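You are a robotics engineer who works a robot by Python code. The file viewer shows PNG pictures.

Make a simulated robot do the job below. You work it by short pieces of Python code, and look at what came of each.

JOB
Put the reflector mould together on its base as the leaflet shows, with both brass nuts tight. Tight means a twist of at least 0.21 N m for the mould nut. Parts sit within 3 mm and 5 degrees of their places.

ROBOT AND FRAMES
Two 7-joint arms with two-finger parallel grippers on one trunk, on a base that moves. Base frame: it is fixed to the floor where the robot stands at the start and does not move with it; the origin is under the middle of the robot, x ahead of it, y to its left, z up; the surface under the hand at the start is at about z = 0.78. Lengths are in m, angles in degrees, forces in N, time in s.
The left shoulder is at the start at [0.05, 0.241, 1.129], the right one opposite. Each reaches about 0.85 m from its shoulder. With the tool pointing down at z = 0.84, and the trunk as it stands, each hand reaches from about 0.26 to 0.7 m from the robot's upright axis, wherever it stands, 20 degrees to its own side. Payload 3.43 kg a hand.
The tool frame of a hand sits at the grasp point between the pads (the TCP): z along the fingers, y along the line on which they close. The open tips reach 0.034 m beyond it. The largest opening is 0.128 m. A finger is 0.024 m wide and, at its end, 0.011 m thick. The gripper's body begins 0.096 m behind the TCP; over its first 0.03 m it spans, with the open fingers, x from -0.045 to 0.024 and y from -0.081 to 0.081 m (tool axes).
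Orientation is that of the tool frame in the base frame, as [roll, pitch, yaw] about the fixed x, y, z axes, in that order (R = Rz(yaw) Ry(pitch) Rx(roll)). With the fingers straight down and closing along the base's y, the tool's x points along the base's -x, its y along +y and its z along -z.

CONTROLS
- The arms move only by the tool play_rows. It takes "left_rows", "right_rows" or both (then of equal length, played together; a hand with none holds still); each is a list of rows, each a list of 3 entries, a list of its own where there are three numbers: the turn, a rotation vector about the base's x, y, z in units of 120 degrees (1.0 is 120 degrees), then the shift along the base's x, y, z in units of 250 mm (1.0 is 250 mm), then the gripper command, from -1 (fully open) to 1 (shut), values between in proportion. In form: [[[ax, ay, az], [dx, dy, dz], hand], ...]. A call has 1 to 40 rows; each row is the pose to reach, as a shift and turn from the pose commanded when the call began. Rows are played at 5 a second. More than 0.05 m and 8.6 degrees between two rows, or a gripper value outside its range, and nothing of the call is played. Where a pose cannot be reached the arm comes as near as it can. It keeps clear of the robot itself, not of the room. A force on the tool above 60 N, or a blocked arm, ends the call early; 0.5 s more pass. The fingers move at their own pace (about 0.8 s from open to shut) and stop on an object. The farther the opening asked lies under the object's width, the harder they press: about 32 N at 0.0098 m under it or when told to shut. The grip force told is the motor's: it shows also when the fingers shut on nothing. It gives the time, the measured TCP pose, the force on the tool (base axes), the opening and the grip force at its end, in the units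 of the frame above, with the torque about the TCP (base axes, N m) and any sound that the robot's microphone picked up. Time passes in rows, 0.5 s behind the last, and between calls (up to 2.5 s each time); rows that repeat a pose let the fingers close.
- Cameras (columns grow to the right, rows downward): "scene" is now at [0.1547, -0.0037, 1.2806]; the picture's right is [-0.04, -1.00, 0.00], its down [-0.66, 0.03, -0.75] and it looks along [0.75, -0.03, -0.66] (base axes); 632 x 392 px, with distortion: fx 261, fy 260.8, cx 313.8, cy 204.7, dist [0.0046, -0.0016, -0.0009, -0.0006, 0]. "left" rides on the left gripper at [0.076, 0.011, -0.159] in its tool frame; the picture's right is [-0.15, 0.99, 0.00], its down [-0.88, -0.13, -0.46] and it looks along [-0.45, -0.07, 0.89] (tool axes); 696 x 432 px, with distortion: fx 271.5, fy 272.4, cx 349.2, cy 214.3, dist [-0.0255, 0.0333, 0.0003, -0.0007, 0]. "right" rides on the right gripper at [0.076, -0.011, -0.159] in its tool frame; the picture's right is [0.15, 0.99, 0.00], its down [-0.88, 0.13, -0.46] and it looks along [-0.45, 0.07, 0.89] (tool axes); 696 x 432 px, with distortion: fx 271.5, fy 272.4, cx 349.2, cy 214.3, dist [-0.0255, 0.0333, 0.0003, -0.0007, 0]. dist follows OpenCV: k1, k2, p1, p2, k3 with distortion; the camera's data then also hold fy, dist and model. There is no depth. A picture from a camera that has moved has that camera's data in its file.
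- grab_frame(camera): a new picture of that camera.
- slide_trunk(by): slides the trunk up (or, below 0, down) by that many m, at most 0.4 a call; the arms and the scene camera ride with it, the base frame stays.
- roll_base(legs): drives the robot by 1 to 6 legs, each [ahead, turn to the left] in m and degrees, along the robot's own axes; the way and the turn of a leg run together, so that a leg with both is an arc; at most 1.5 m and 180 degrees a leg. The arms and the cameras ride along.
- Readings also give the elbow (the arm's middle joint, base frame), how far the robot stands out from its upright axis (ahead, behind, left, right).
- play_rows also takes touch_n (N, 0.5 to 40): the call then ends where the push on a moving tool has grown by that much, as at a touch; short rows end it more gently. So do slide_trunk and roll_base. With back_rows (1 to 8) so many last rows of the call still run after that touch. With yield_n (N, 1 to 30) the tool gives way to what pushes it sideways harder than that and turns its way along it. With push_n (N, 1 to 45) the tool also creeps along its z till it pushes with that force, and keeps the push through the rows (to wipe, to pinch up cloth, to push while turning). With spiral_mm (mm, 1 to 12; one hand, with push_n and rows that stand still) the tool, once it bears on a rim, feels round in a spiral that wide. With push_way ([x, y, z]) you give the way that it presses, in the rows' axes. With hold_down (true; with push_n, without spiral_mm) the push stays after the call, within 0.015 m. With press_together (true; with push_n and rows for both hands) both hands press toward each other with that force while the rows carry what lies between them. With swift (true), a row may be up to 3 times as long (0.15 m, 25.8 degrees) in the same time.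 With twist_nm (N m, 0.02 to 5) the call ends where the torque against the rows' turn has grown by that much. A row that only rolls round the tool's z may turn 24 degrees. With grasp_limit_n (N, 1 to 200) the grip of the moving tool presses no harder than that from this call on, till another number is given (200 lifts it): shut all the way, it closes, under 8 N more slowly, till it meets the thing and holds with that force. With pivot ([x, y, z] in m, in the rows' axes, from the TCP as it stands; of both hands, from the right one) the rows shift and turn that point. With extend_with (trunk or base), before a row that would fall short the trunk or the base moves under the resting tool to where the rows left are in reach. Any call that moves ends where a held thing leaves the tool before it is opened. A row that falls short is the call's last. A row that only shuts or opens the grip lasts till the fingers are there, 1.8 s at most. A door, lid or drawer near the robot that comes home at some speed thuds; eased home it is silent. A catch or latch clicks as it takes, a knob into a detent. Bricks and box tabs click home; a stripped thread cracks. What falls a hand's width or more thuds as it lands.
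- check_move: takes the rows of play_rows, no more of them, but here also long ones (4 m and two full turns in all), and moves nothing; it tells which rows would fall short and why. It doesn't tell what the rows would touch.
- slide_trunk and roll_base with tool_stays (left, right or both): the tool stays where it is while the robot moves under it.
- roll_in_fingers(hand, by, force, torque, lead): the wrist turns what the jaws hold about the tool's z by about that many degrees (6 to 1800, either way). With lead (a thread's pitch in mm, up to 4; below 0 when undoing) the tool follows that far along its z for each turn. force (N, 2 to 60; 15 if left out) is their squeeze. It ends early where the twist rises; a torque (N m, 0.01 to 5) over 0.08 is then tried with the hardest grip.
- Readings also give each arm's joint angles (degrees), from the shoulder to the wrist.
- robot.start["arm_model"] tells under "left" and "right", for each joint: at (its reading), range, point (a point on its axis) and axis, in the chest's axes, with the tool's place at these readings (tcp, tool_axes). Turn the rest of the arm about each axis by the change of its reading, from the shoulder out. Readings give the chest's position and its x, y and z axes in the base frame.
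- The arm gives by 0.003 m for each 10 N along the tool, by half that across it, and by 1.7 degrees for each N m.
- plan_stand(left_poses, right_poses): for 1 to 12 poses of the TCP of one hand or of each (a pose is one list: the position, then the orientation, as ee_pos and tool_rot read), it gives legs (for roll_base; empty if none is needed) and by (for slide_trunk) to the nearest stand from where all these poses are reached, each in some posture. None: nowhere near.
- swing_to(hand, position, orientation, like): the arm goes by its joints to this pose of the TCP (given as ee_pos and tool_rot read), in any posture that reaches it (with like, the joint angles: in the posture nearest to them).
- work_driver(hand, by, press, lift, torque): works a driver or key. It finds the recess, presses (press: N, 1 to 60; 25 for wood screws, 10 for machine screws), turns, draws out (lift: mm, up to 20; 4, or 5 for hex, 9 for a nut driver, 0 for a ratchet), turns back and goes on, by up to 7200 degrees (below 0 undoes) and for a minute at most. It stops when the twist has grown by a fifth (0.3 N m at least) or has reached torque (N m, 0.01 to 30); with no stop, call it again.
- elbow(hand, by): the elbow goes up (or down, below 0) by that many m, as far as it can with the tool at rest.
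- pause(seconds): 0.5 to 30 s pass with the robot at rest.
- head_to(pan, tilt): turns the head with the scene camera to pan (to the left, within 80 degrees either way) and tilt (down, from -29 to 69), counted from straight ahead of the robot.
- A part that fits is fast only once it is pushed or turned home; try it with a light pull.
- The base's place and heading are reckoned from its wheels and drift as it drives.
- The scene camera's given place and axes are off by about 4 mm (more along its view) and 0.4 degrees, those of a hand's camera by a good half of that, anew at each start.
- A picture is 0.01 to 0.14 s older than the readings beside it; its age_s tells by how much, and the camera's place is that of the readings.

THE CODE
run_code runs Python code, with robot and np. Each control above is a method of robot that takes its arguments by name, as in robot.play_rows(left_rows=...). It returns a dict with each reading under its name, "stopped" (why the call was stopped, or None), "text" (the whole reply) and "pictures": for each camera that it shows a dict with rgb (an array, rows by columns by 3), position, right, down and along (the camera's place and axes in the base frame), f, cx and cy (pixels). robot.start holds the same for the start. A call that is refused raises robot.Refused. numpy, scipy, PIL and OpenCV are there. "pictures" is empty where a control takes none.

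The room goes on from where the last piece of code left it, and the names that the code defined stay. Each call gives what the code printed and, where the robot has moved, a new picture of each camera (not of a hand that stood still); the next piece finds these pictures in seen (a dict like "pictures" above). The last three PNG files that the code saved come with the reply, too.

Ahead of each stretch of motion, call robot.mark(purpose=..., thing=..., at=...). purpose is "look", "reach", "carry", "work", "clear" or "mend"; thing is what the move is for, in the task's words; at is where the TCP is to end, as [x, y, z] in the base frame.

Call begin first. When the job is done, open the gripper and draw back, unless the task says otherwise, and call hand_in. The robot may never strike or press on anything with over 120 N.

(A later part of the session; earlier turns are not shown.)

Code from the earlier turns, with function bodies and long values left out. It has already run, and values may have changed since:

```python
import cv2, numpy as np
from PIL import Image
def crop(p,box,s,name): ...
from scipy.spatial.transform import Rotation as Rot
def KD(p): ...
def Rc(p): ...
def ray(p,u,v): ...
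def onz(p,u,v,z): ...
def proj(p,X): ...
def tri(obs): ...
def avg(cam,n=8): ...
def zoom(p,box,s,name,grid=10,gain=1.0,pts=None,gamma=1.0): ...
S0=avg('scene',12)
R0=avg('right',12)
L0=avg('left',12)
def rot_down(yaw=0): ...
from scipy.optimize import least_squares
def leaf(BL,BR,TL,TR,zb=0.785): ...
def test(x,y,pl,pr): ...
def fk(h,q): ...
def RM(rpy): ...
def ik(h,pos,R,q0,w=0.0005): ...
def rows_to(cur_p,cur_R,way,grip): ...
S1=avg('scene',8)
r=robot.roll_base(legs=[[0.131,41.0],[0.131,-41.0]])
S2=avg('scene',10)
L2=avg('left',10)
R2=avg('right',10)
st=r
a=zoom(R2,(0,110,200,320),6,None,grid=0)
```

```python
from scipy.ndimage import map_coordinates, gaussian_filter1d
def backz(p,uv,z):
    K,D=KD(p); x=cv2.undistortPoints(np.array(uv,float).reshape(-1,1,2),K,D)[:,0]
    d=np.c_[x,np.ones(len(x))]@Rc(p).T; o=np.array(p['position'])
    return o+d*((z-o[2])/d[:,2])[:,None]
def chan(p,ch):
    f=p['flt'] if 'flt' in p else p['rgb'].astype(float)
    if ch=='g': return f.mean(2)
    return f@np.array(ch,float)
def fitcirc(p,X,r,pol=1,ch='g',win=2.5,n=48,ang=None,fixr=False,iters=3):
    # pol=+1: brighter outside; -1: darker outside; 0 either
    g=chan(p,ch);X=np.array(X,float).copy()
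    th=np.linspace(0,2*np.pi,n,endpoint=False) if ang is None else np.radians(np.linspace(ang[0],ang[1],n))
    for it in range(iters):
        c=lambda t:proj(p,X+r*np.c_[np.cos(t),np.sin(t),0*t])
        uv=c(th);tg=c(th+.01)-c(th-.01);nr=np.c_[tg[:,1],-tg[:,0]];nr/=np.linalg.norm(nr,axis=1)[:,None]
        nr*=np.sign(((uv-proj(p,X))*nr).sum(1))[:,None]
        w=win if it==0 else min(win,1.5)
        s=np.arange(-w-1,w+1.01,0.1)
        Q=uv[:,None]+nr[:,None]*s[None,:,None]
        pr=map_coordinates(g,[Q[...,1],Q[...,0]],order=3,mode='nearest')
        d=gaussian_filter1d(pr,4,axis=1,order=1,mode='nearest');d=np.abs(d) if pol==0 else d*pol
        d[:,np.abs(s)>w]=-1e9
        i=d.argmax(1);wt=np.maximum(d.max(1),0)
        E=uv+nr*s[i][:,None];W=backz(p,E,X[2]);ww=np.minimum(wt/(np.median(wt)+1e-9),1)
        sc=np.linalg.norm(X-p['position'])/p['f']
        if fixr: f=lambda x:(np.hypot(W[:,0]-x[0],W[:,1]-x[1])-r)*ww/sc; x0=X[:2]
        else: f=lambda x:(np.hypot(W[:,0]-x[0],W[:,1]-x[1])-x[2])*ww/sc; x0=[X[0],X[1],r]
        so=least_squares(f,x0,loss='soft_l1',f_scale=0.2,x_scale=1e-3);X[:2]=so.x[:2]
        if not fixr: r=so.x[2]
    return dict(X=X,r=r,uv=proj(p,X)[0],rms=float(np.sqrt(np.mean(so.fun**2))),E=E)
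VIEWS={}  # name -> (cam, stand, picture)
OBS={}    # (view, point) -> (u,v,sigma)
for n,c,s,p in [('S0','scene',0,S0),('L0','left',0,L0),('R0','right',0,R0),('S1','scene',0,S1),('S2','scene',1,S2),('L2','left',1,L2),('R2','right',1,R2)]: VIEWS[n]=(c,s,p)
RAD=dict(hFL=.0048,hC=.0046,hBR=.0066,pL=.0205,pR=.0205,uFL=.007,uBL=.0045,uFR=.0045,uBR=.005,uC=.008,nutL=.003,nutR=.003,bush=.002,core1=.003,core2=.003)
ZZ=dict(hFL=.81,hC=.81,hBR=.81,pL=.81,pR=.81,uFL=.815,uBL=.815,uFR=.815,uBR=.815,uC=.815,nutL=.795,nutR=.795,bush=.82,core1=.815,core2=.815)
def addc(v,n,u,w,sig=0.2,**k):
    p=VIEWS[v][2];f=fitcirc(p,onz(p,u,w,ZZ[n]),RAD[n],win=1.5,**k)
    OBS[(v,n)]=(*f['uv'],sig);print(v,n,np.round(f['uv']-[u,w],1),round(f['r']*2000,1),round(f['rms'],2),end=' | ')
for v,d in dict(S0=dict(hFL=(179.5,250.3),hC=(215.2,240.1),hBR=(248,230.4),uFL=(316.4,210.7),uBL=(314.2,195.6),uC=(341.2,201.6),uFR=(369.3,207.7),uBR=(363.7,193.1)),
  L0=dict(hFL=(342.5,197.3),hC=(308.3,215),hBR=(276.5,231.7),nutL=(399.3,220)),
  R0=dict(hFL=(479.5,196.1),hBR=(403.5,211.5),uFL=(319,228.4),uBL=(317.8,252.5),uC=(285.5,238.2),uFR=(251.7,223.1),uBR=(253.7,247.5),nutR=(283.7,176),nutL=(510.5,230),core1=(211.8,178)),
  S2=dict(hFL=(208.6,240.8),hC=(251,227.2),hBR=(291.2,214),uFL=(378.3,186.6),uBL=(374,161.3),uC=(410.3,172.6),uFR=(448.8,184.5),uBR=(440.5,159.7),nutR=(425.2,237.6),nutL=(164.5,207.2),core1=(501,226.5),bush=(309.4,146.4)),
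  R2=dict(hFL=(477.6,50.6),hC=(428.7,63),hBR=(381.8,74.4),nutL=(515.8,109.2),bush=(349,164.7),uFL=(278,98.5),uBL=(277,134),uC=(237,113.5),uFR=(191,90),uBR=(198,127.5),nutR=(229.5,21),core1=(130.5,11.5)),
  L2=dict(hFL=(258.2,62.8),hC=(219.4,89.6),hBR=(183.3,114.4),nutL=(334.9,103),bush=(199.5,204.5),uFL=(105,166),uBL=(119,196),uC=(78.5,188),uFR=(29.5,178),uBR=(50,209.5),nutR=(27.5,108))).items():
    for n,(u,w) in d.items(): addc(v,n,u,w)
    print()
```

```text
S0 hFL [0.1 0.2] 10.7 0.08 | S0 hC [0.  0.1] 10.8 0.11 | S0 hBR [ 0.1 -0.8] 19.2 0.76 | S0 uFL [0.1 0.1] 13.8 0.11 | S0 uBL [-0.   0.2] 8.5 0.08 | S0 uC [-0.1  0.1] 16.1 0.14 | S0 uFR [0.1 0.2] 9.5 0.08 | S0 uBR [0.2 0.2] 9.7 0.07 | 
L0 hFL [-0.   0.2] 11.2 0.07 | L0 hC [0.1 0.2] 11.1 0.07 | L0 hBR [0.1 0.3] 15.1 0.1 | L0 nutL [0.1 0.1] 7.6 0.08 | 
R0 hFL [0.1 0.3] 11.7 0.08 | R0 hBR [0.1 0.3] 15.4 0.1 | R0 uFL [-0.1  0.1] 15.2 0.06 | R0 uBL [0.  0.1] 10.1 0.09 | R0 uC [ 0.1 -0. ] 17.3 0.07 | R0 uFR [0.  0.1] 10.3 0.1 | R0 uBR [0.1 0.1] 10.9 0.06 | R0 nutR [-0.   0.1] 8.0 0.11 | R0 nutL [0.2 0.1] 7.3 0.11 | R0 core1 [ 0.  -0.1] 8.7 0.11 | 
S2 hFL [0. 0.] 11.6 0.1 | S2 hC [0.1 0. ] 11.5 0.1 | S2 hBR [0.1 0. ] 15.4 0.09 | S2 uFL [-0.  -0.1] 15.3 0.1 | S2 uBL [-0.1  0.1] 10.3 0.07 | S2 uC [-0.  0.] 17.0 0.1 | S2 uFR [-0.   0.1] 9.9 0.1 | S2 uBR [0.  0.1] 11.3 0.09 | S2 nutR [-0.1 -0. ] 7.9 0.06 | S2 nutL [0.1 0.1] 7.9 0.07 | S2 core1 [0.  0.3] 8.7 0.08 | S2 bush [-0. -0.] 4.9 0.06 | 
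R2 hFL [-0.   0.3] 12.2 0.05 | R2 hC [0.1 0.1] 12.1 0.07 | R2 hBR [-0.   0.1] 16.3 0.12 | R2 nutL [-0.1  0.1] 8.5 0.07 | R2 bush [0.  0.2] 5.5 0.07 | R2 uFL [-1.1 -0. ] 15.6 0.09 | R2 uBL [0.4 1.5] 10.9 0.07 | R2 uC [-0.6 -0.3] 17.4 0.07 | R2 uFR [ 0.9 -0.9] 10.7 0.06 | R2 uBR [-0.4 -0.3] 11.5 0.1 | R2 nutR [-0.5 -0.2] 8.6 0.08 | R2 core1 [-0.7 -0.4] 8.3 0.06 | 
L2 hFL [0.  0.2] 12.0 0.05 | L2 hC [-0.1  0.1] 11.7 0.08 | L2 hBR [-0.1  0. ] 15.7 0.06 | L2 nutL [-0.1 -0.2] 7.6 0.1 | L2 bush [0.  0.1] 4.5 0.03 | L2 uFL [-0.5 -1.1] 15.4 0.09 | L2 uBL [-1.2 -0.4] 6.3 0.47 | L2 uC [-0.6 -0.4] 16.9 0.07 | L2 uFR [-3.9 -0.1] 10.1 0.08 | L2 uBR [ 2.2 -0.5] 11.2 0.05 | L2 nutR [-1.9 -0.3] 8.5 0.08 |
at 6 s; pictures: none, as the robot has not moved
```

```python
del OBS[('S0','hBR')], OBS[('L2','uBL')]
CAL={c:np.zeros(6) for c in('scene','left','right')}
def corr(p,x,st=None,dv=None):
    q=dict(p);R=Rc(p);pos=np.array(p['position'])+R@x[:3];R=R@Rot.from_rotvec(x[3:]).as_matrix()
    if dv is not None:
        pos=pos+dv[:3];R=Rot.from_rotvec(dv[3:]).as_matrix()@R
    if st is not None:
        Z=Rot.from_rotvec([0,0,st[2]]).as_matrix();pos=Z@pos+[st[0],st[1],0];R=Z@R
    q['position']=pos;q['right'],q['down'],q['along']=R.T;return q
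PT={};DV={}
LEVEL=[['hFL','hC','hBR','pL','pR'],['uFL','uBL','uC','uFR','uBR'],['nutL','nutR'],['core1','core2']]
EXTRA=[]
def fastproj(p,X):
    Xc=(X-p['position'])@np.stack([p['right'],p['down'],p['along']],1);x=Xc[:,0]/Xc[:,2];y=Xc[:,1]/Xc[:,2]
    k1,k2,p1,p2,k3=p['dist'];r2=x*x+y*y;k=1+k1*r2+k2*r2*r2
    return np.c_[p['f']*(x*k+2*p1*x*y+p2*(r2+2*x*x))+p['cx'],p['fy']*(y*k+p1*(r2+2*y*y)+2*p2*x*y)+p['cy']]
def BA(verbose=True,sp=0.0003,sr=0.06):
    global ST
    cnt={}
    for (v,n) in OBS: cnt.setdefault(n,[]).append(v)
    names=[n for n in cnt if len(cnt[n])>=2];vs=[v for v in VIEWS if any(k[0]==v for k in OBS)];cams=list(CAL)
    for n in names:
        if n not in PT: PT[n]=tri([(VIEWS[v][2],*OBS[(v,n)][:2]) for v in cnt[n]])[0]
    per={v:[n for n in names if (v,n) in OBS] for v in vs}
    ob={v:np.array([OBS[(v,n)] for n in per[v]]) for v in vs};ix={v:[names.index(n) for n in per[v]] for v in vs}
    x0=np.r_[np.concatenate([CAL[c] for c in cams]),np.zeros(3),np.zeros(6*len(vs)),np.concatenate([PT[n] for n in names])]
    o=21+6*len(vs)
    def f(x,ret=False):
        X=x[o:].reshape(-1,3);res=[];D={}
        for i,v in enumerate(vs):
            c,s,p=VIEWS[v];dv=x[21+6*i:27+6*i];q=corr(p,x[6*cams.index(c):6*cams.index(c)+6],x[18:21] if s==0 else None,dv)
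            e=fastproj(q,X[ix[v]])-ob[v][:,:2];D[v]=e;res.append((e/ob[v][:,2:3]).ravel())
            k=3 if s==0 else 1
            res.append(dv/np.r_[[sp*k]*3,[np.radians(sr*k)]*3])
        for i,c in enumerate(cams):
            k=1 if c=='scene' else .6
            res.append(x[6*i:6*i+6]/(k*np.r_[.003,.003,.005,[np.radians(.35)]*3]))
        res.append(x[18:21]/[.01,.01,.02])
        for g in LEVEL:
            z=[X[names.index(n),2] for n in g if n in names]
            if len(z)>1: res.append((np.array(z)-np.mean(z))/0.0001)
        for fn in EXTRA: res.append(np.atleast_1d(fn(lambda n:X[names.index(n)],{c:x[6*i:6*i+6] for i,c in enumerate(cams)})))
        return D if ret else np.concatenate(res)
    s=least_squares(f,x0,x_scale=1e-3,loss='soft_l1',f_scale=2);x=s.x
    sd=np.sqrt(np.diag(np.linalg.pinv(s.jac.T@s.jac)))
    for i,c in enumerate(cams): CAL[c]=x[6*i:6*i+6].copy()
    ST=x[18:21].copy()
    for i,v in enumerate(vs): DV[v]=x[21+6*i:27+6*i].copy()
    for i,n in enumerate(names): PT[n]=x[o+3*i:o+3*i+3].copy()
    if verbose:
        for i,c in enumerate(cams): print(c,np.round(CAL[c][:3]*1e3,2),np.round(np.degrees(CAL[c][3:]),2),'sd',np.round(sd[6*i:6*i+3]*1e3,2),np.round(np.degrees(sd[6*i+3:6*i+6]),2))
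        print('drift',ST);D=f(x,True)
        for v in vs: print(v,'rms',np.round(np.sqrt((D[v]**2).mean()),2),'dv',np.round(DV[v][:3]*1e3,2),np.round(np.degrees(DV[v][3:]),2),[(n,np.round(e,1)) for n,e in zip(per[v],D[v]) if np.abs(e).max()>0.5])
        for i,n in enumerate(names): print(n,PT[n],np.round(sd[o+3*i:o+3*i+3]*1e3,2))
def V(v):
    c,s,p=VIEWS[v];return corr(p,CAL[c],ST if s==0 else None,DV.get(v))
BA()
```

```text
scene [-0.13 -1.81  2.05] [-0.01  0.21 -0.57] sd [1.74 1.97 2.08] [0.18 0.16 0.14]
left [ 0.14  0.41 -2.31] [-0.04  0.16 -0.04] sd [1.68 1.42 2.13] [0.14 0.13 0.14]
right [-0.21 -0.45  0.92] [ 0.08 -0.17  0.14] sd [1.54 1.38 2.07] [0.14 0.13 0.14]
drift [ 0.0002  0.0004 -0.0001]
S0 rms 0.05 dv [-0.38  0.04  0.3 ] [-0.01  0.02 -0.01] []
L0 rms 0.05 dv [-0.15  0.09  0.34] [-0.02 -0.01  0.04] []
R0 rms 0.04 dv [ 0.55 -0.12 -0.18] [-0.04 -0.16 -0.07] []
S2 rms 0.06 dv [ 0.05 -0.   -0.04] [-0.01 -0.    0.01] []
L2 rms 0.04 dv [ 0.02 -0.01 -0.01] [ 0.01 -0.    0.  ] []
R2 rms 0.03 dv [-0.07  0.01  0.01] [-0.    0.02 -0.01] []
hFL [0.5413 0.2799 0.8084] [1.67 1.48 3.69]
hC [0.5692 0.2076 0.8084] [1.68 1.46 3.69]
uFL [ 0.6605 -0.0351  0.8116] [1.97 2.39 3.75]
uBL [ 0.7226 -0.0319  0.8116] [2.23 2.41 3.76]
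uC [ 0.6951 -0.1045  0.8116] [2.16 2.82 3.76]
uFR [ 0.6678 -0.1772  0.8116] [2.15 3.28 3.76]
uBR [ 0.7298 -0.1741  0.8116] [2.39 3.3  3.76]
hBR [0.5974 0.1352 0.8084] [1.73 1.6  3.69]
nutL [0.6146 0.3867 0.7933] [1.81 1.86 3.86]
nutR [ 0.5606 -0.1172  0.7933] [1.88 2.89 3.86]
core1 [ 0.5765 -0.2518  0.8128] [2.05 3.78 3.79]
bush [0.7553 0.1046 0.8172] [2.24 1.79 3.71]
at 6 s; pictures: none, as the robot has not moved
```

```python
def toolpose(st,h): return np.array(st[h+'_ee_pos']),RM(st[h+'_tool_rot'])
def t2w(st,h,X): p,R=toolpose(st,h); return np.atleast_2d(X)@R.T+p
ims=[]
for h,v in (('left','L2'),('right','R2')):
    p=V(v);pts=[[sx*.012,sy*.064,z] for sx in(1,-1) for sy in(1,-1) for z in(.034,0.0)]
    uv=proj(p,t2w(st,h,pts));print(h,np.round(uv,1).tolist())
    pp,R=toolpose(st,h);print(R.T@(np.array(VIEWS[v][2]['position'])-pp))
    ims.append(np.hstack([zoom(p,(230,150,290,240),9,None,pts=uv,gamma=.6),zoom(p,(420,150,480,240),9,None,pts=uv,gamma=.6)]))
Image.fromarray(ims[0]).save('a.png');Image.fromarray(ims[1]).save('b.png')
for n,ob in dict(brass=[('S2',289.8,147.6),('R2',371.1,167.6),('L2',222.8,200.7)],
  blkR=[('S2',271.1,141.2),('R2',391.5,174.3)],blkL=[('S2',254.3,140.3),('R2',409.7,178)],
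  sm=[('S2',232.9,130.8),('R2',433.3,186.7),('L2',275.2,205.2)],big=[('S2',213.6,130),('R2',454,189.7),('L2',297.6,203.3)],
  sBL=[('S2',210,198.8),('R2',473.5,94.4),('L2',259.5,108.8)],sFR=[('S2',285.8,236),('R2',395.8,25.3),('L2',148,71)],
  rackscrewL=[('R2',456,180.4),('L2',317.5,188.2)],rackcorner=[('S2',320.3,147.8),('R2',335.5,165.5)],
  ring=[('S2',173.8,116),('L2',378.3,227)],rackFL=[('S2',207,159),('R2',461,172.2),('L2',319.3,177.7)],
  brassfoot=[('S2',290.1,151.2),('L2',225.8,198.5)],smfoot=[('S2',239.2,148.6),('R2',425.3,176.5),('L2',282.3,193.6)],
  stripe=[('S2',411,199.5)]).items():
    if len(ob)>1: print(n,*tri([(V(v),u,w) for v,u,w in ob]))
```

```text
left [[432.8, 162.5], [447.7, 178.0], [265.3, 185.8], [251.1, 204.6], [433.0, 192.3], [447.0, 211.8], [273.6, 213.4], [261.6, 235.5]]
[ 0.0771  0.0105 -0.1597]
right [[437.6, 188.0], [452.6, 207.3], [267.8, 164.3], [252.8, 180.3], [429.0, 215.8], [441.7, 238.6], [267.5, 194.5], [253.4, 214.6]]
[ 0.0773 -0.0121 -0.1598]
brass [0.7562 0.1473 0.8105] [array([-0.1,  0.2]), array([0. , 0.1]), array([-0.1,  0.1])]
blkR [0.7573 0.1851 0.8292] [array([0.1, 0. ]), array([0.1, 0. ])]
blkL [0.7592 0.2206 0.8289] [array([0.1, 0. ]), array([0.2, 0. ])]
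sm [0.761  0.2601 0.8532] [array([-0.1,  0.2]), array([0., 0.]), array([-0.1,  0.2])]
big [0.762  0.2996 0.853 ] [array([-0.1,  0.4]), array([0. , 0.6]), array([-0.4, -0.2])]
sBL [0.6033 0.2768 0.8515] [array([-0.9,  0. ]), array([-0.9, -0.1]), array([-0.1,  0.2])]
sFR [0.5352 0.1376 0.8538] [array([-0. ,  0.2]), array([0.1, 0.1]), array([-0.1,  0.1])]
rackscrewL [0.7636 0.3281 0.7862] [array([-0. ,  0.4]), array([-0.1, -0.4])]
rackcorner [0.7651 0.08   0.8019] [array([0.3, 0. ]), array([0.3, 0.1])]
ring [0.8674 0.4388 0.7878] [array([-0.1,  0.2]), array([-0.1,  0.3])]
rackFL [0.7456 0.3349 0.7803] [array([ 0.1, -0.1]), array([ 0. , -0.2]), array([ 0.1, -0. ])]
brassfoot [0.7574 0.1476 0.7975] [array([-0. ,  0.1]), array([-0. ,  0.1])]
smfoot [0.7617 0.2601 0.7977] [array([0.3, 0.2]), array([0.4, 0.4]), array([-0.2, -0.1])]
at 6 s; pictures: a.png, b.png
```

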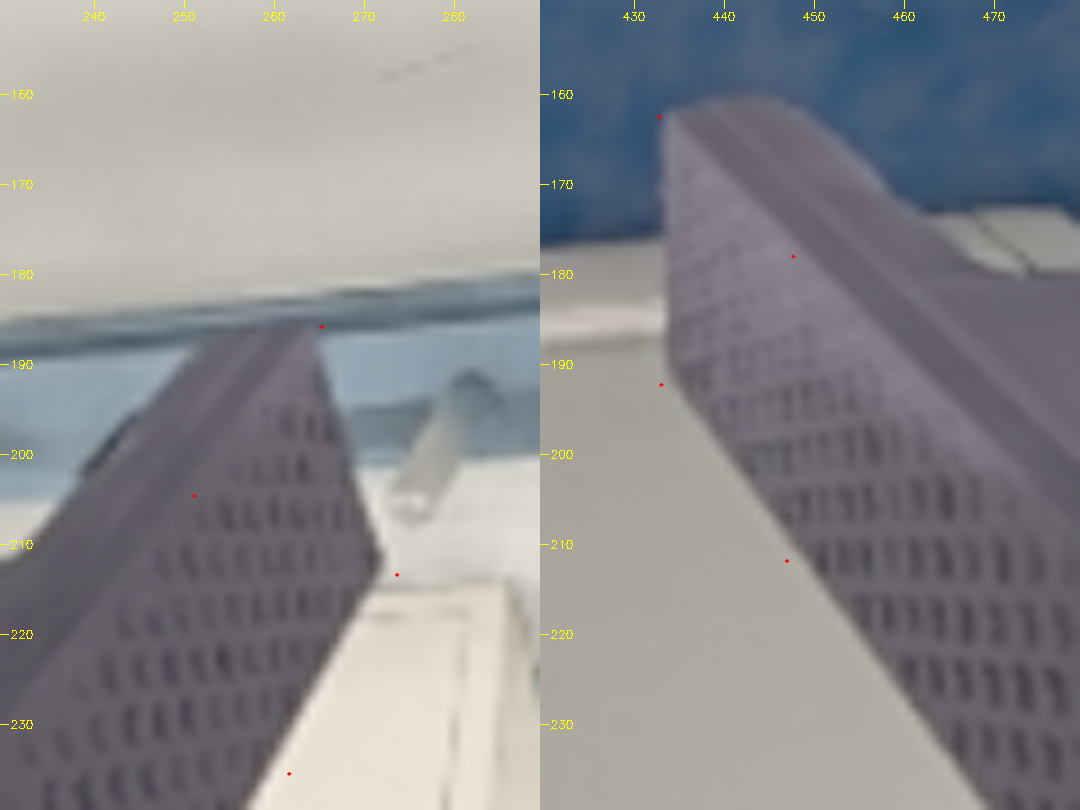

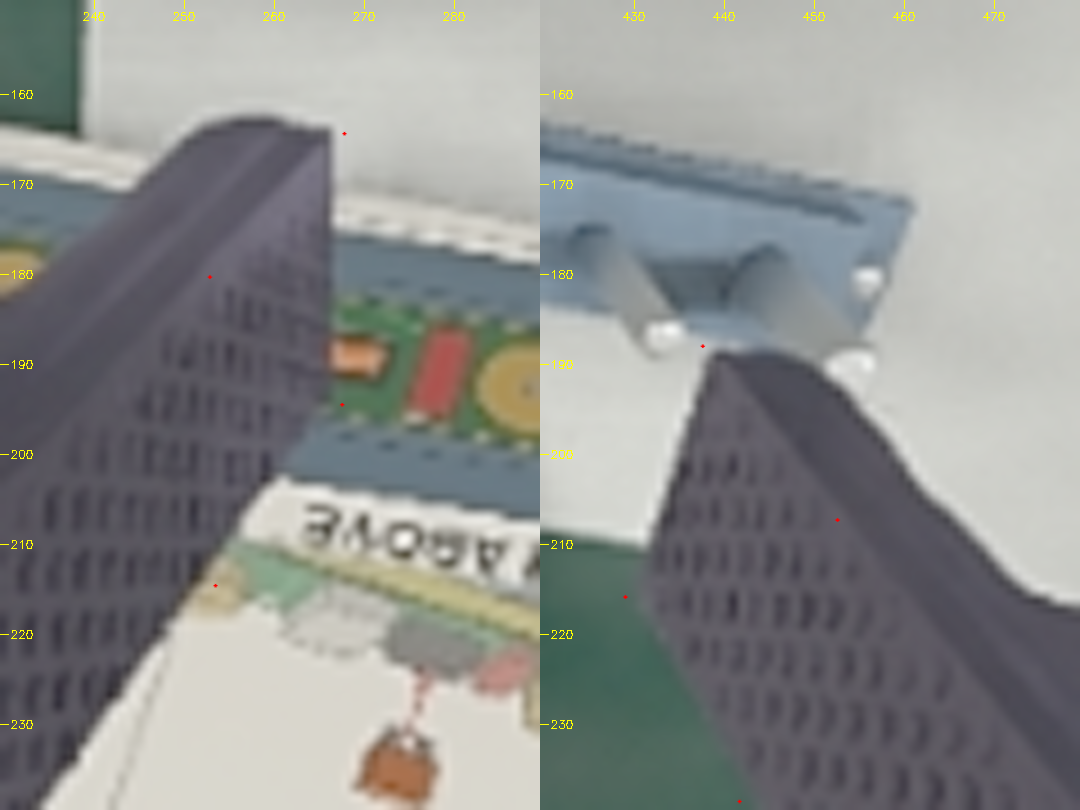

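```python
FT=dict(left=[(433.0,162.3),(264.3,185.8),(433.6,190.5),(272.2,211.7)],right=[(438.8,189.2),(266.2,163.7),(430.8,216.0),(266.3,193.7)])
CAMT={}
for h,v in (('left','L2'),('right','R2')):
    p=VIEWS[v][2];pp,R=toolpose(st,h);q=dict(p);q['position']=R.T@(np.array(p['position'])-pp);q['right'],q['down'],q['along']=(R.T@Rc(p)).T;CAMT[h]=q
def tipres(h,cal):
    W=backz(corr(CAMT[h],cal[h]),FT[h],0.034)
    return np.array([W[:,0].mean(),W[:,1].mean(),(W[0,1]-W[1,1]+W[2,1]-W[3,1])/4-.064,(W[0,0]+W[2,0]-W[1,0]-W[3,0])/2])
EXTRA[:]=[lambda X,cal:tipres('left',cal)/[.0005,.0003,.0008,.0006],lambda X,cal:tipres('right',cal)/[.0005,.0003,.0008,.0006]]
BA();print(tipres('left',CAL),tipres('right',CAL))
from scipy.spatial.transform import Slerp
def DOWN(yaw=0): return RM([180,0,180+yaw])
def gcmd(w): return float(np.clip(1-w/0.064,-1,1))
GR=dict(left=-1.,right=-1.)
def pose(h): return toolpose(st,h)
def dense(h,way,rad):
    p0,R0=pose(h);Ps=[p0];Rs=[R0];Gs=[GR[h]]
    for w in way:
        Ps.append(np.array(w[0],float));Rs.append(Rs[-1] if len(w)<2 or w[1] is None else w[1]);Gs.append(Gs[-1] if len(w)<3 or w[2] is None else gcmd(w[2]))
    Ps=np.array(Ps);RR=Rot.from_matrix(np.array(Rs));n=len(Ps)
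    L=[max(np.linalg.norm(Ps[i+1]-Ps[i]),np.degrees((RR[i+1]*RR[i].inv()).magnitude())/8.6*.05,1e-5) for i in range(n-1)]
    S=np.r_[0,np.cumsum(L)];s=np.linspace(0,S[-1],600)
    lin=lambda t:np.stack([np.interp(t,S,Ps[:,k]) for k in range(3)],-1)
    P=lin(s)
    for i in range(1,n-1):
        d=min(rad,L[i-1]*(.5 if i>1 else .8),L[i]*(.5 if i<n-2 else .8));m=np.abs(s-S[i])<d;t=((s[m]-S[i]+d)/(2*d))[:,None]
        P[m]=(1-t)**2*lin(S[i]-d)+2*t*(1-t)*Ps[i]+t**2*lin(S[i]+d)
    Rq=Slerp(S,RR)(np.clip(s,0,S[-1]));G=np.interp(s,S,Gs)
    ds=np.maximum(np.linalg.norm(np.diff(P,axis=0),axis=1),np.degrees((Rq[1:]*Rq[:-1].inv()).magnitude())/8.6*.05)+1e-9
    return np.r_[0,np.cumsum(ds)],P,Rq,G
def mkrows(left=None,right=None,v=0.044,rad=0.03,nmin=2,hold=0):
    D={h:dense(h,w,rad) for h,w in(('left',left),('right',right)) if w}
    Lm=max(d[0][-1] for d in D.values());N=max(int(np.ceil(Lm/v))+2,nmin) if Lm>0.004 else nmin
    w=np.minimum(np.minimum(np.arange(N)+1,N-np.arange(N))/3.,1) if N>=4 else np.ones(N)
    while (w/w.sum()).max()*Lm>v+1e-9:
        N+=1;w=np.minimum(np.minimum(np.arange(N)+1,N-np.arange(N))/3.,1)
    u=np.r_[np.cumsum(w)/w.sum(),np.ones(hold)];out={}
    for h,(s,P,Rq,G) in D.items():
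        p0,R0=pose(h);t=np.clip(u*s[-1],0,s[-1]);Pq=np.stack([np.interp(t,s,P[:,k]) for k in range(3)],1);Rr=Slerp(s,Rq)(t);Gq=np.interp(t,s,G)
        rv=(Rr*Rot.from_matrix(R0).inv()).as_rotvec()
        out[h+'_rows']=[[(rv[i]/np.radians(120)).tolist(),((Pq[i]-p0)/.25).tolist(),float(Gq[i])] for i in range(len(t))]
    return out
def show(r,hs=('left','right')):
    print('stopped:',r['stopped'],'| t',r['clock'])
    for h in hs: print(h,r[h+'_ee_pos'],r[h+'_tool_rot'],'F',r[h+'_force'],'T',r[h+'_wrist_torque'],'w',r[h+'_width'],'g',r[h+'_grip_force'],'q',np.round(r[h+'_joint angles']).tolist())
    known=('clock','left_','right_','trunk','robot x','stands','chest','head')
    for l in r['text'].split('\n'):
        if l and not l.startswith(known): print('  >>',l)
def done(r,hs=('left','right')):
    global st
    st=r;show(r,hs);return r
def go(left=None,right=None,v=0.044,rad=0.03,nmin=2,hold=0,check=True,**kw):
    rows=mkrows(left,right,v,rad,nmin,hold)
    if check:
        t=robot.check_move(**rows)['text']
        if 'short' in t and 'would fall short' in t: print('NOT MOVED:',t);raise RuntimeError('unreachable')
    r=robot.play_rows(**rows,**kw)
    for k in rows: GR[k[:-5]]=rows[k][-1][2]
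    return done(r,[k[:-5] for k in rows])
def chestT(): return np.array(st['chest position']),np.array(st['chest axes']).T
def ikw(h,p,R,seed):
    c,A=chestT();return ik(h,A.T@(np.array(p)-c),A.T@R,seed)
qT,e=ikw('left',[0.735,0.165,0.93],DOWN(-3),[85,25,-90,80,-95,85,-120]);print(qT,e)
q0=np.array(st['left_joint angles']);c,A=chestT()
for t in np.linspace(0,1,11):
    p,R,pts=fk('left',q0+(qT-q0)*t);print(round(t,1),A@p+c,np.round(A@R[:,2],2),np.round(A@pts[3]+c,2))
rows=mkrows(right=[([0.62,-0.15,1.02],DOWN(0),0.1),([0.5765,-0.252,0.90],DOWN(0),0.07)]);print(len(rows['right_rows']),robot.check_move(**rows)['text'])
```

```text
scene [ 0.11 -1.72  3.73] [-0.01  0.19 -0.59] sd [1.27 1.54 1.56] [0.17 0.15 0.11]
left [ 0.36  0.97 -0.78] [-0.    0.19 -0.04] sd [0.54 0.68 1.5 ] [0.13 0.12 0.11]
right [-0.35 -0.71  2.55] [ 0.05 -0.17  0.1 ] sd [0.56 0.65 1.55] [0.13 0.12 0.11]
drift [-0.0001  0.0002 -0.0001]
S0 rms 0.05 dv [-0.46  0.06  0.26] [-0.01  0.05 -0.  ] []
L0 rms 0.04 dv [-0.19  0.08  0.31] [-0.02  0.01  0.05] []
R0 rms 0.04 dv [ 0.68 -0.13 -0.26] [-0.03 -0.17 -0.09] []
S2 rms 0.06 dv [ 0.06 -0.   -0.05] [-0.01 -0.01  0.01] []
L2 rms 0.04 dv [-0.03 -0.01 -0.04] [0.01 0.01 0.  ] []
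R2 rms 0.03 dv [-0.03  0.01  0.05] [ 0.    0.01 -0.02] []
hFL [0.5421 0.28   0.8065] [0.93 0.61 1.83]
hC [0.5701 0.2076 0.8065] [0.93 0.64 1.83]
uFL [ 0.6615 -0.0352  0.8096] [1.1  1.17 1.97]
uBL [ 0.7237 -0.0321  0.8096] [1.21 1.19 1.97]
uC [ 0.6962 -0.1047  0.8096] [1.22 1.42 1.97]
uFR [ 0.6689 -0.1775  0.8096] [1.28 1.67 1.97]
uBR [ 0.7309 -0.1743  0.8096] [1.37 1.7  1.97]
hBR [0.5983 0.1352 0.8065] [0.95 0.73 1.83]
nutL [0.6154 0.3869 0.7913] [0.99 0.75 2.01]
nutR [ 0.5616 -0.1175  0.7913] [1.18 1.47 2.01]
core1 [ 0.5775 -0.2523  0.8108] [1.35 1.98 2.06]
bush [0.7564 0.1046 0.8152] [1.1  0.84 1.91]
[ 0.0002 -0.      0.0001 -0.0001] [-0.0001  0.      0.0007 -0.0007]
[  92.3123   20.3612  -86.5405   85.0661  -88.1941   94.4296 -118.7288] 4.055560602156402e-08
0.0 [0.6538 0.4055 1.1223] [ 0. -0. -1.] [0.39 0.55 1.33]
0.1 [0.6426 0.4904 1.1184] [ 0.07 -0.08 -0.99] [0.34 0.59 1.29]
0.2 [0.627  0.5469 1.0867] [ 0.12 -0.19 -0.97] [0.31 0.62 1.24]
0.3 [0.6215 0.5673 1.0359] [ 0.14 -0.32 -0.94] [0.3  0.64 1.18]
0.4 [0.6323 0.55   0.9811] [ 0.12 -0.44 -0.89] [0.31 0.64 1.12]
0.5 [0.6561 0.5001 0.9364] [ 0.06 -0.53 -0.84] [0.35 0.63 1.07]
0.6 [0.684  0.4277 0.9099] [-0.02 -0.57 -0.82] [0.4  0.61 1.04]
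0.7 [0.7066 0.3461 0.9016] [-0.11 -0.54 -0.84] [0.46 0.58 1.04]
0.8 [0.7199 0.2687 0.9056] [-0.16 -0.42 -0.89] [0.52 0.53 1.05]
0.9 [0.7267 0.2063 0.9156] [-0.13 -0.24 -0.96] [0.56 0.48 1.09]
1.0 [0.735 0.165 0.93 ] [ 0. -0. -1.] [0.59 0.43 1.14]
13 every row is in reach
at 6 s; pictures: scene
```

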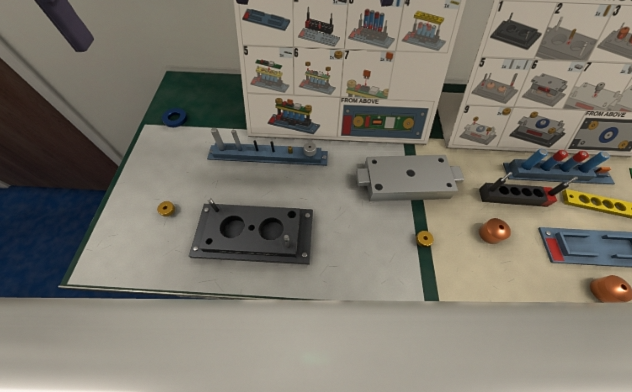

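```python
robot.mark(purpose='reach',thing='copper core',at=[0.5775,-0.252,0.90])
r=go(right=[([0.62,-0.15,1.02],DOWN(0),0.1),([0.5775,-0.252,0.90],DOWN(0),0.07)],rad=0.1)
R3=avg('right',10);VIEWS['R3']=('right',1,R3)
zoom(R3,(200,30,500,260),4,'a.png',grid=20)
qT,e=ikw('left',[0.67,0.19,1.0],DOWN(-3),[90,25,-88,90,-90,90,-110]);print(qT,e)
q0=np.array(st['left_joint angles']);c,A=chestT()
for t in np.linspace(0,1,11):
    p,R,pts=fk('left',q0+(qT-q0)*t);print(round(t,1),A@p+c,np.round(A@R[:,2],2),np.round(A@pts[3]+c,2))
```

```text
stopped: None | t 9.1
right [0.577, -0.2505, 0.9004] [180.0, -0.1, -180.0] F [0.5, 0.5, -0.7] T [-0.03, 0.01, -0.01] w 0.0749 g 0.1 q [102.0, 83.0, -101.0, 129.0, 92.0, -90.0, 46.0]
  >> right joints allow a turn about the tool's z of: [120.0, -210.0]
[  99.3487   28.4199  -81.9179  100.8738  -79.3861  100.6245 -109.5308] 3.566520864194726e-08
0.0 [0.6544 0.4054 1.1223] [ 0.  0. -1.] [0.39 0.55 1.32]
0.1 [0.6361 0.4804 1.1222] [ 0.06 -0.07 -1.  ] [0.34 0.59 1.3 ]
0.2 [0.6164 0.5274 1.0984] [ 0.1  -0.18 -0.98] [0.31 0.62 1.25]
0.3 [0.6077 0.5416 1.0598] [ 0.12 -0.3  -0.95] [0.29 0.64 1.2 ]
0.4 [0.6142 0.5234 1.0194] [ 0.1  -0.42 -0.9 ] [0.3  0.64 1.14]
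0.5 [0.6321 0.4781 0.9888] [ 0.05 -0.52 -0.86] [0.34 0.64 1.1 ]
0.6 [0.6528 0.4146 0.974 ] [-0.02 -0.55 -0.83] [0.39 0.62 1.07]
0.7 [0.6676 0.3439 0.9734] [-0.1  -0.52 -0.85] [0.44 0.6  1.06]
0.8 [0.673  0.2771 0.9811] [-0.14 -0.41 -0.9 ] [0.5  0.56 1.08]
0.9 [0.6714 0.2238 0.9907] [-0.11 -0.23 -0.97] [0.54 0.52 1.12]
1.0 [0.67 0.19 1.  ] [ 0. -0. -1.] [0.57 0.47 1.18]
at 9 s; pictures: scene, right, a.png
```

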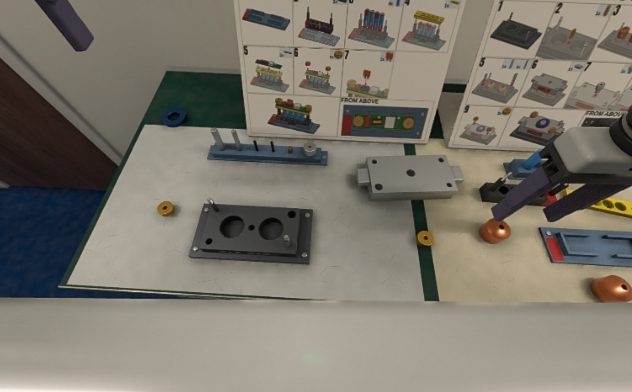

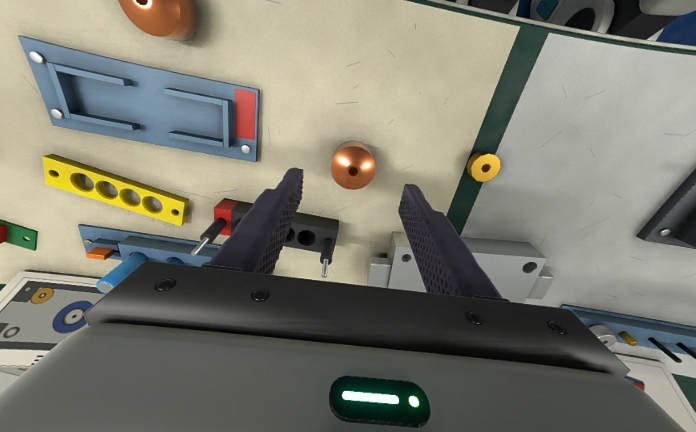

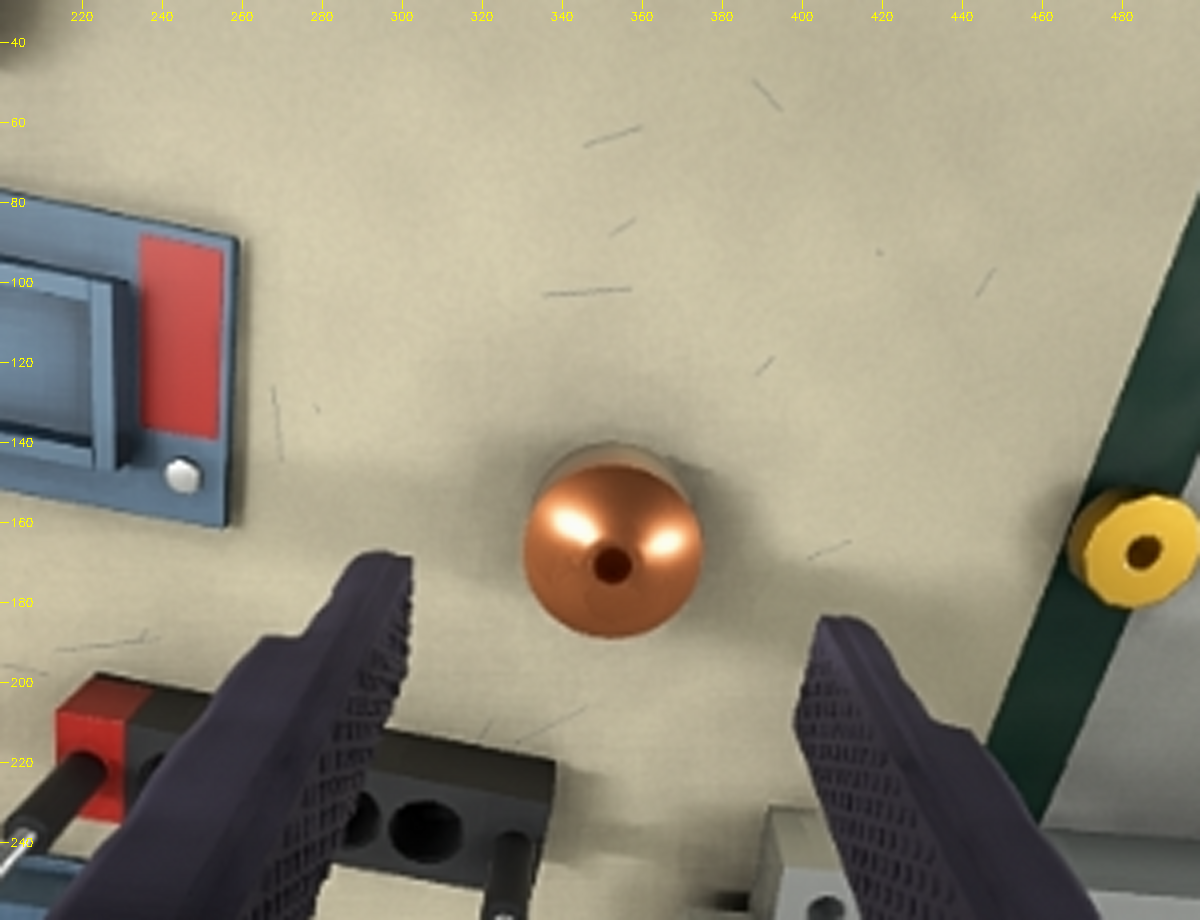

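```python
def camintool(r,p,h):
    pp,R=toolpose(r,h);return R.T@(np.array(p['position'])-pp),np.degrees(Rot.from_matrix(R.T@Rc(p)).as_rotvec())
for h in('left','right'): print('start',h,*camintool(robot.start,robot.start['pictures'][h],h))
print('now right',*camintool(st,st['pictures']['right'],'right') if 'right' in st['pictures'] else 'nopic', *camintool(st,R3,'right'))
robot.mark(purpose='reach',thing='brass pin',at=[0.67,0.19,1.0])
r=done(robot.swing_to(hand='left',position=[0.67,0.19,1.0],orientation=[180,0,177],like=[float(x) for x in qT]))
L4=avg('left',10);VIEWS['L4']=('left',1,L4);R4=avg('right',2)
print(*camintool(st,L4,'left'),*camintool(st,R4,'right'),R3['position'],R4['position'])
zoom(L4,(200,0,520,260),4,'a.png',grid=20,gamma=.8)
```

```text
start left [ 0.0759  0.0113 -0.1588] [-20.0412 -23.3131  96.4533]
start right [ 0.078  -0.0118 -0.1597] [-22.256  -19.2132  80.0727]
now right n o p i c [ 0.0782 -0.0116 -0.1599] [-22.3661 -19.3345  79.9723]
stopped: None | t 14.0
left [0.6703, 0.1899, 1.0001] [179.9, -0.2, 177.0] F [0.4, -0.1, 0.1] T [0.0, 0.01, 0.02] w 0.128 g 0.0 q [98.0, 28.0, -80.0, 101.0, -81.0, 102.0, -109.0]
right [0.5773, -0.2504, 0.9005] [180.0, -0.1, -180.0] F [0.0, -0.8, -0.3] T [0.0, 0.0, -0.02] w 0.0701 g 0.2 q [103.0, 83.0, -102.0, 129.0, 92.0, -90.0, 46.0]
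[ 0.0759  0.0112 -0.1586] [-20.047  -23.1633  96.3939] [ 0.0782 -0.0116 -0.1598] [-22.3776 -19.3225  79.966 ] [ 0.4991 -0.2621  1.0604] [ 0.4994 -0.262   1.0604]
at 14 s; pictures: scene, right, left, a.png
```

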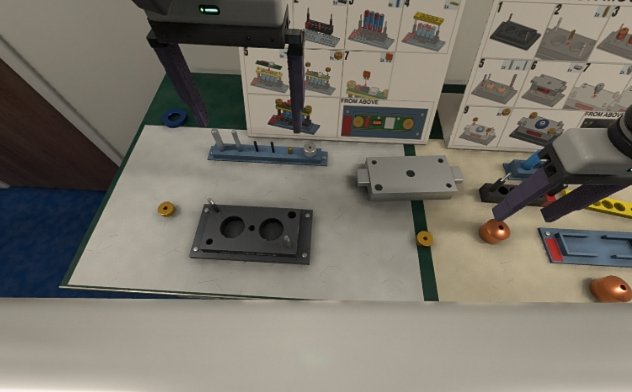

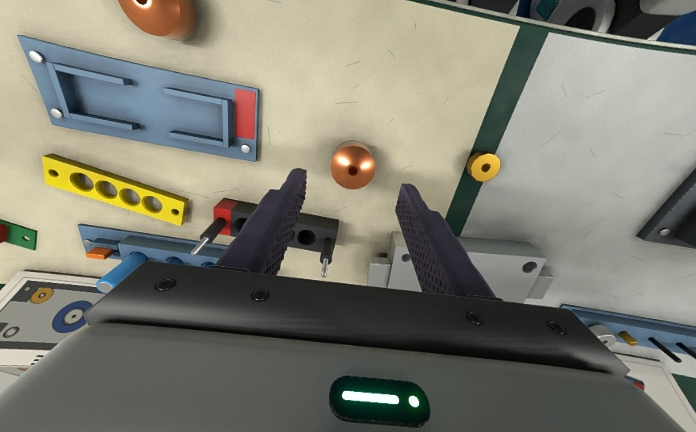

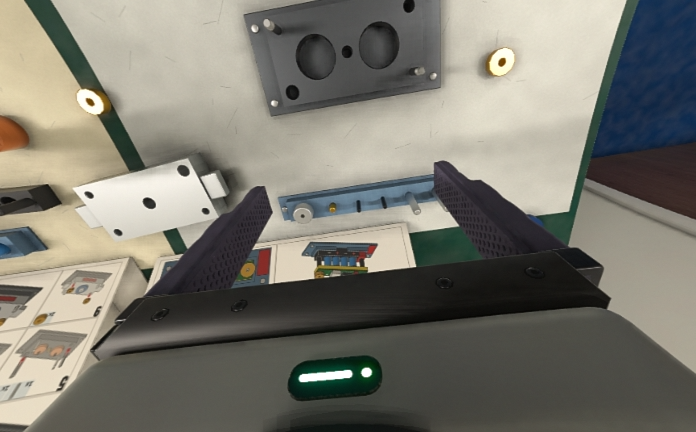

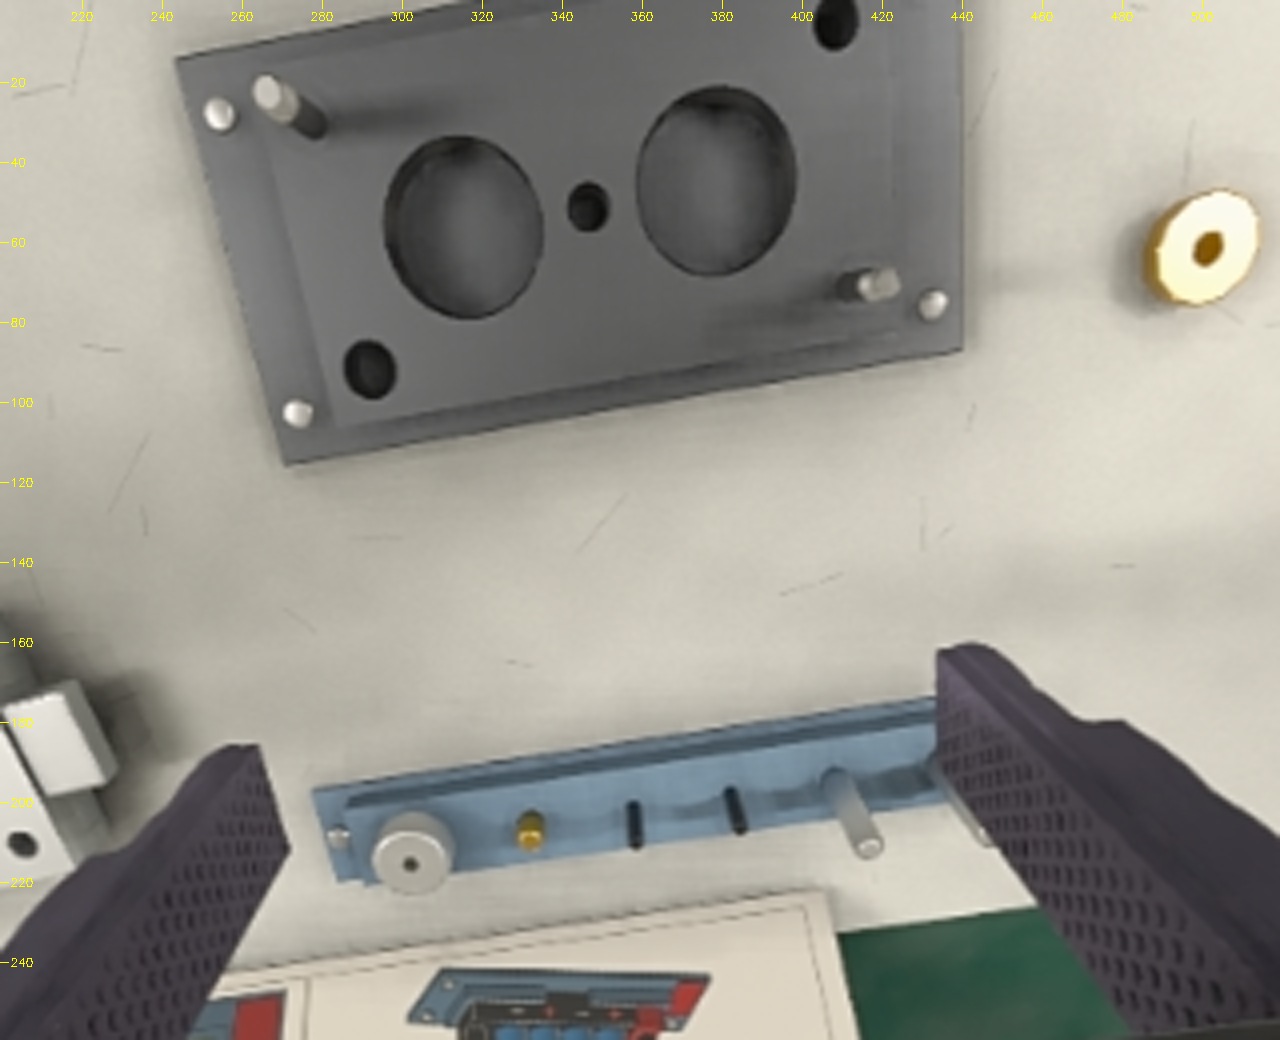

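```python
print(st['chest position'],st['chest axes'],st['robot x, y, heading'])
S4=avg('scene',8);VIEWS['S4']=('scene',1,S4);print(S2['position'],S4['position'],S2['right'],S4['right'],S2['along'],S4['along'])
for h,p in (('left',L4),('right',R4)):
    pp,R=toolpose(st,h);q=dict(p);q['position']=R.T@(np.array(p['position'])-pp);q['right'],q['down'],q['along']=(R.T@Rc(p)).T;CAMT[h]=q
RAD.update(hFL=.0059,hC=.0058,hBR=.0078,pL=.021,pR=.021,uFL=.0077,uBL=.0052,uFR=.0052,uBR=.0057,uC=.0085,nutL=.004,nutR=.004,bush=.0024,core1=.0043,core2=.0043)
def auto(v,names,sig=0.15,win=2.0,**k):
    for n in names:
        p=V(v);u0=proj(p,PT[n])[0];f=fitcirc(p,PT[n],RAD[n],win=win,**k)
        ok=f['rms']<0.3 and abs(f['r']/RAD[n]-1)<0.2
        if ok: OBS[(v,n)]=(*f['uv'],sig)
        print(v,n,np.round(f['uv']-u0,1),round(f['r']*2000,1),round(f['rms'],2),'' if ok else 'BAD',end=' | ')
    print()
auto('L4',['hC','hBR','nutL','nutR','bush','uFL','uBL','uC','uFR','uBR'])
auto('S4',['hFL','hC','hBR','nutL','nutR','bush','uFL','uBL','uC','uFR','uBR','core1'])
auto('R3',['nutR','core1','uFL','uFR'])
ax=np.array([np.sin(np.radians(2.5)),np.cos(np.radians(2.5)),0])
PT['pL']=PT['hC']+.035*ax;PT['pR']=PT['hC']-.035*ax
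for v in('L4','S4','R2','L2'): auto(v,['pL','pR'],sig=.3,pol=0)
BA()
```

```text
[0.2443, 0.091, 1.1308] [[1.0, 0.0099, -0.0001], [-0.0099, 1.0, 0.0001], [0.0001, -0.0001, 1.0]] [0.2455, 0.0924, 0.6]
[0.3785 0.0927 1.2538] [0.3788 0.0926 1.2552] [ 0.0081 -1.      0.    ] [ 0.0079 -1.     -0.0001] [ 0.471   0.0038 -0.8821] [ 0.4709  0.0038 -0.8822]
L4 hC [1.2 0.3] 12.2 0.08  | L4 hBR [1.3 0.2] 16.1 0.09  | L4 nutL [1.1 0.6] 8.9 0.08  | L4 nutR [2.5 0.3] 8.7 0.12  | L4 bush [ 1.2 -0.1] 5.4 0.09  | L4 uFL [ 1.5 -0.1] 15.9 0.08  | L4 uBL [ 1.3 -0.3] 10.5 0.07  | L4 uC [ 1.7 -0.1] 17.5 0.07  | L4 uFR [ 2.2 -0.1] 10.6 0.1  | L4 uBR [ 1.7 -0.3] 11.4 0.09  | 
S4 hFL [0.  0.1] 11.6 0.11  | S4 hC [0. 0.] 11.6 0.12  | S4 hBR [ 0.1 -0.1] 15.2 0.09  | S4 nutL [-0.  -0.1] 8.0 0.1  | S4 nutR [-0.1  0.2] 7.6 0.09  | S4 bush [0.1 0.1] 4.8 0.08  | S4 uFL [0.1 0.1] 15.4 0.08  | S4 uBL [0.1 0. ] 10.4 0.13  | S4 uC [-0.  -0.1] 17.5 0.08  | S4 uFR [-0.   0.1] 10.2 0.14  | S4 uBR [-0.2  0.1] 11.1 0.07  | S4 core1 [0.2 0.1] 8.9 0.15  | 
R3 nutR [3.5 0.7] 8.8 0.1  | R3 core1 [3.8 1.3] 9.6 0.84 BAD | R3 uFL [3.1 0.8] 15.7 0.3  | R3 uFR [2.7 0.8] 10.7 0.18  | 
L4 pL [2.1 0.2] 45.4 0.06  | L4 pR [0.6 0.7] 45.5 0.09  | 
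S4 pL [-0.4  0. ] 44.9 0.14  | S4 pR [0.7 0.1] 45.2 0.19  | 
R2 pL [0.4 0.1] 45.5 0.13  | R2 pR [-0.9 -0.1] 45.5 0.08  | 
L2 pL [ 0.8 -0.1] 45.3 0.08  | L2 pR [-0.6  0.1] 45.2 0.08  | 
scene [ 0.7  -1.92  4.44] [-0.01  0.1  -0.63] sd [0.92 1.23 1.43] [0.14 0.1  0.08]
left [-1.21  1.   -1.5 ] [ 0.04  0.24 -0.07] sd [0.41 0.58 1.39] [0.12 0.07 0.08]
right [-1.79 -0.36  3.55] [ 0.15 -0.09  0.1 ] sd [0.46 0.6  1.43] [0.11 0.09 0.08]
drift [0.0007 0.0007 0.    ]
S0 rms 0.05 dv [-0.31 -0.03  0.09] [-0.01  0.08 -0.02] []
L0 rms 0.04 dv [-0.15  0.03  0.23] [-0.02 -0.    0.03] []
R0 rms 0.05 dv [ 0.48  0.01 -0.14] [ 0.01 -0.19 -0.05] []
S2 rms 0.05 dv [ 0.05 -0.02 -0.04] [-0. -0.  0.] []
L2 rms 0.07 dv [ 0.08 -0.07 -0.18] [ 0.07 -0.02 -0.  ] []
R2 rms 0.07 dv [-0.11  0.25  0.09] [ 0.08  0.04 -0.01] []
R3 rms 0.04 dv [ 0.01 -0.1  -0.1 ] [-0.04 -0.    0.  ] []
L4 rms 0.05 dv [-0.04 -0.05  0.19] [-0.07  0.02  0.  ] []
S4 rms 0.07 dv [-0.    0.02  0.01] [-0.   -0.    0.01] []
hFL [0.5418 0.2794 0.8076] [0.8  0.43 1.33]
hC [0.5697 0.2073 0.8076] [0.76 0.38 1.33]
uFL [ 0.661  -0.0346  0.8107] [0.71 0.41 1.33]
uBL [ 0.7229 -0.0314  0.8107] [0.74 0.43 1.34]
uC [ 0.6957 -0.1037  0.8107] [0.74 0.46 1.34]
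uFR [ 0.6685 -0.1761  0.8107] [0.75 0.48 1.33]
uBR [ 0.7302 -0.1728  0.8107] [0.78 0.56 1.34]
hBR [0.5979 0.1351 0.8076] [0.73 0.37 1.33]
nutL [0.615  0.3862 0.7926] [0.89 0.54 1.33]
nutR [ 0.5616 -0.1164  0.7926] [0.73 0.44 1.33]
core1 [ 0.5776 -0.2508  0.8118] [0.81 0.75 1.51]
bush [0.7556 0.1047 0.8161] [0.78 0.42 1.41]
pL [0.5713 0.2431 0.8076] [0.8  0.44 1.33]
pR [0.5684 0.1713 0.8076] [0.76 0.42 1.33]
at 14 s; pictures: none, as the robot has not moved
```

```python
def addm(v,n,u,w,sig=.3): OBS[(v,n)]=(u,w,sig)
print(tri([(V('S2'),289.8,147.6),(V('R2'),371.1,167.6),(V('L2'),222.8,200.7),(V('L4'),332.3,208.6)]))
robot.mark(purpose='reach',thing='brass pin',at=[0.7565,0.147,0.862])
r=go(left=[([0.745,0.152,0.92],DOWN(-2.5),0.024),([0.7565,0.147,0.862],DOWN(-2.5),0.022)],rad=0.05)
def snap(cam,name,n=8):
    p=avg(cam,n);VIEWS[name]=(cam,1,p);return p
def toolfrom(p,h):
    c=CAMT[h];R=Rc(p)@Rc(c).T;return np.array(p['position'])-R@c['position'],R
def rpy(R): return np.round(Rot.from_matrix(DOWN(0).T@R).as_rotvec()*57.2958*[-1,1,-1],2)
L5=snap('left','L5');a,b=toolfrom(L5,'left');print(a,rpy(b))
zoom(L5,(270,110,500,250),6,'a.png',grid=10,gamma=.8)
```

```text
(array([0.7565, 0.1476, 0.8095]), [array([-0.1,  0.2]), array([0.2, 0.2]), array([-0., -0.]), array([-0.4,  0.3])])
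stopped: None | t 15.7
left [0.7562, 0.1492, 0.8621] [179.8, 0.3, 177.2] F [0.4, 0.2, 0.4] T [0.02, 0.03, -0.01] w 0.0226 g 0.1 q [85.0, 16.0, -89.0, 78.0, -95.0, 89.0, -121.0]
  >> left joints allow a turn about the tool's z of: [50.0, -290.0]
[0.7562 0.1477 0.8632] [-0.03 -0.3  -2.58]
at 16 s; pictures: scene, left, a.png
```

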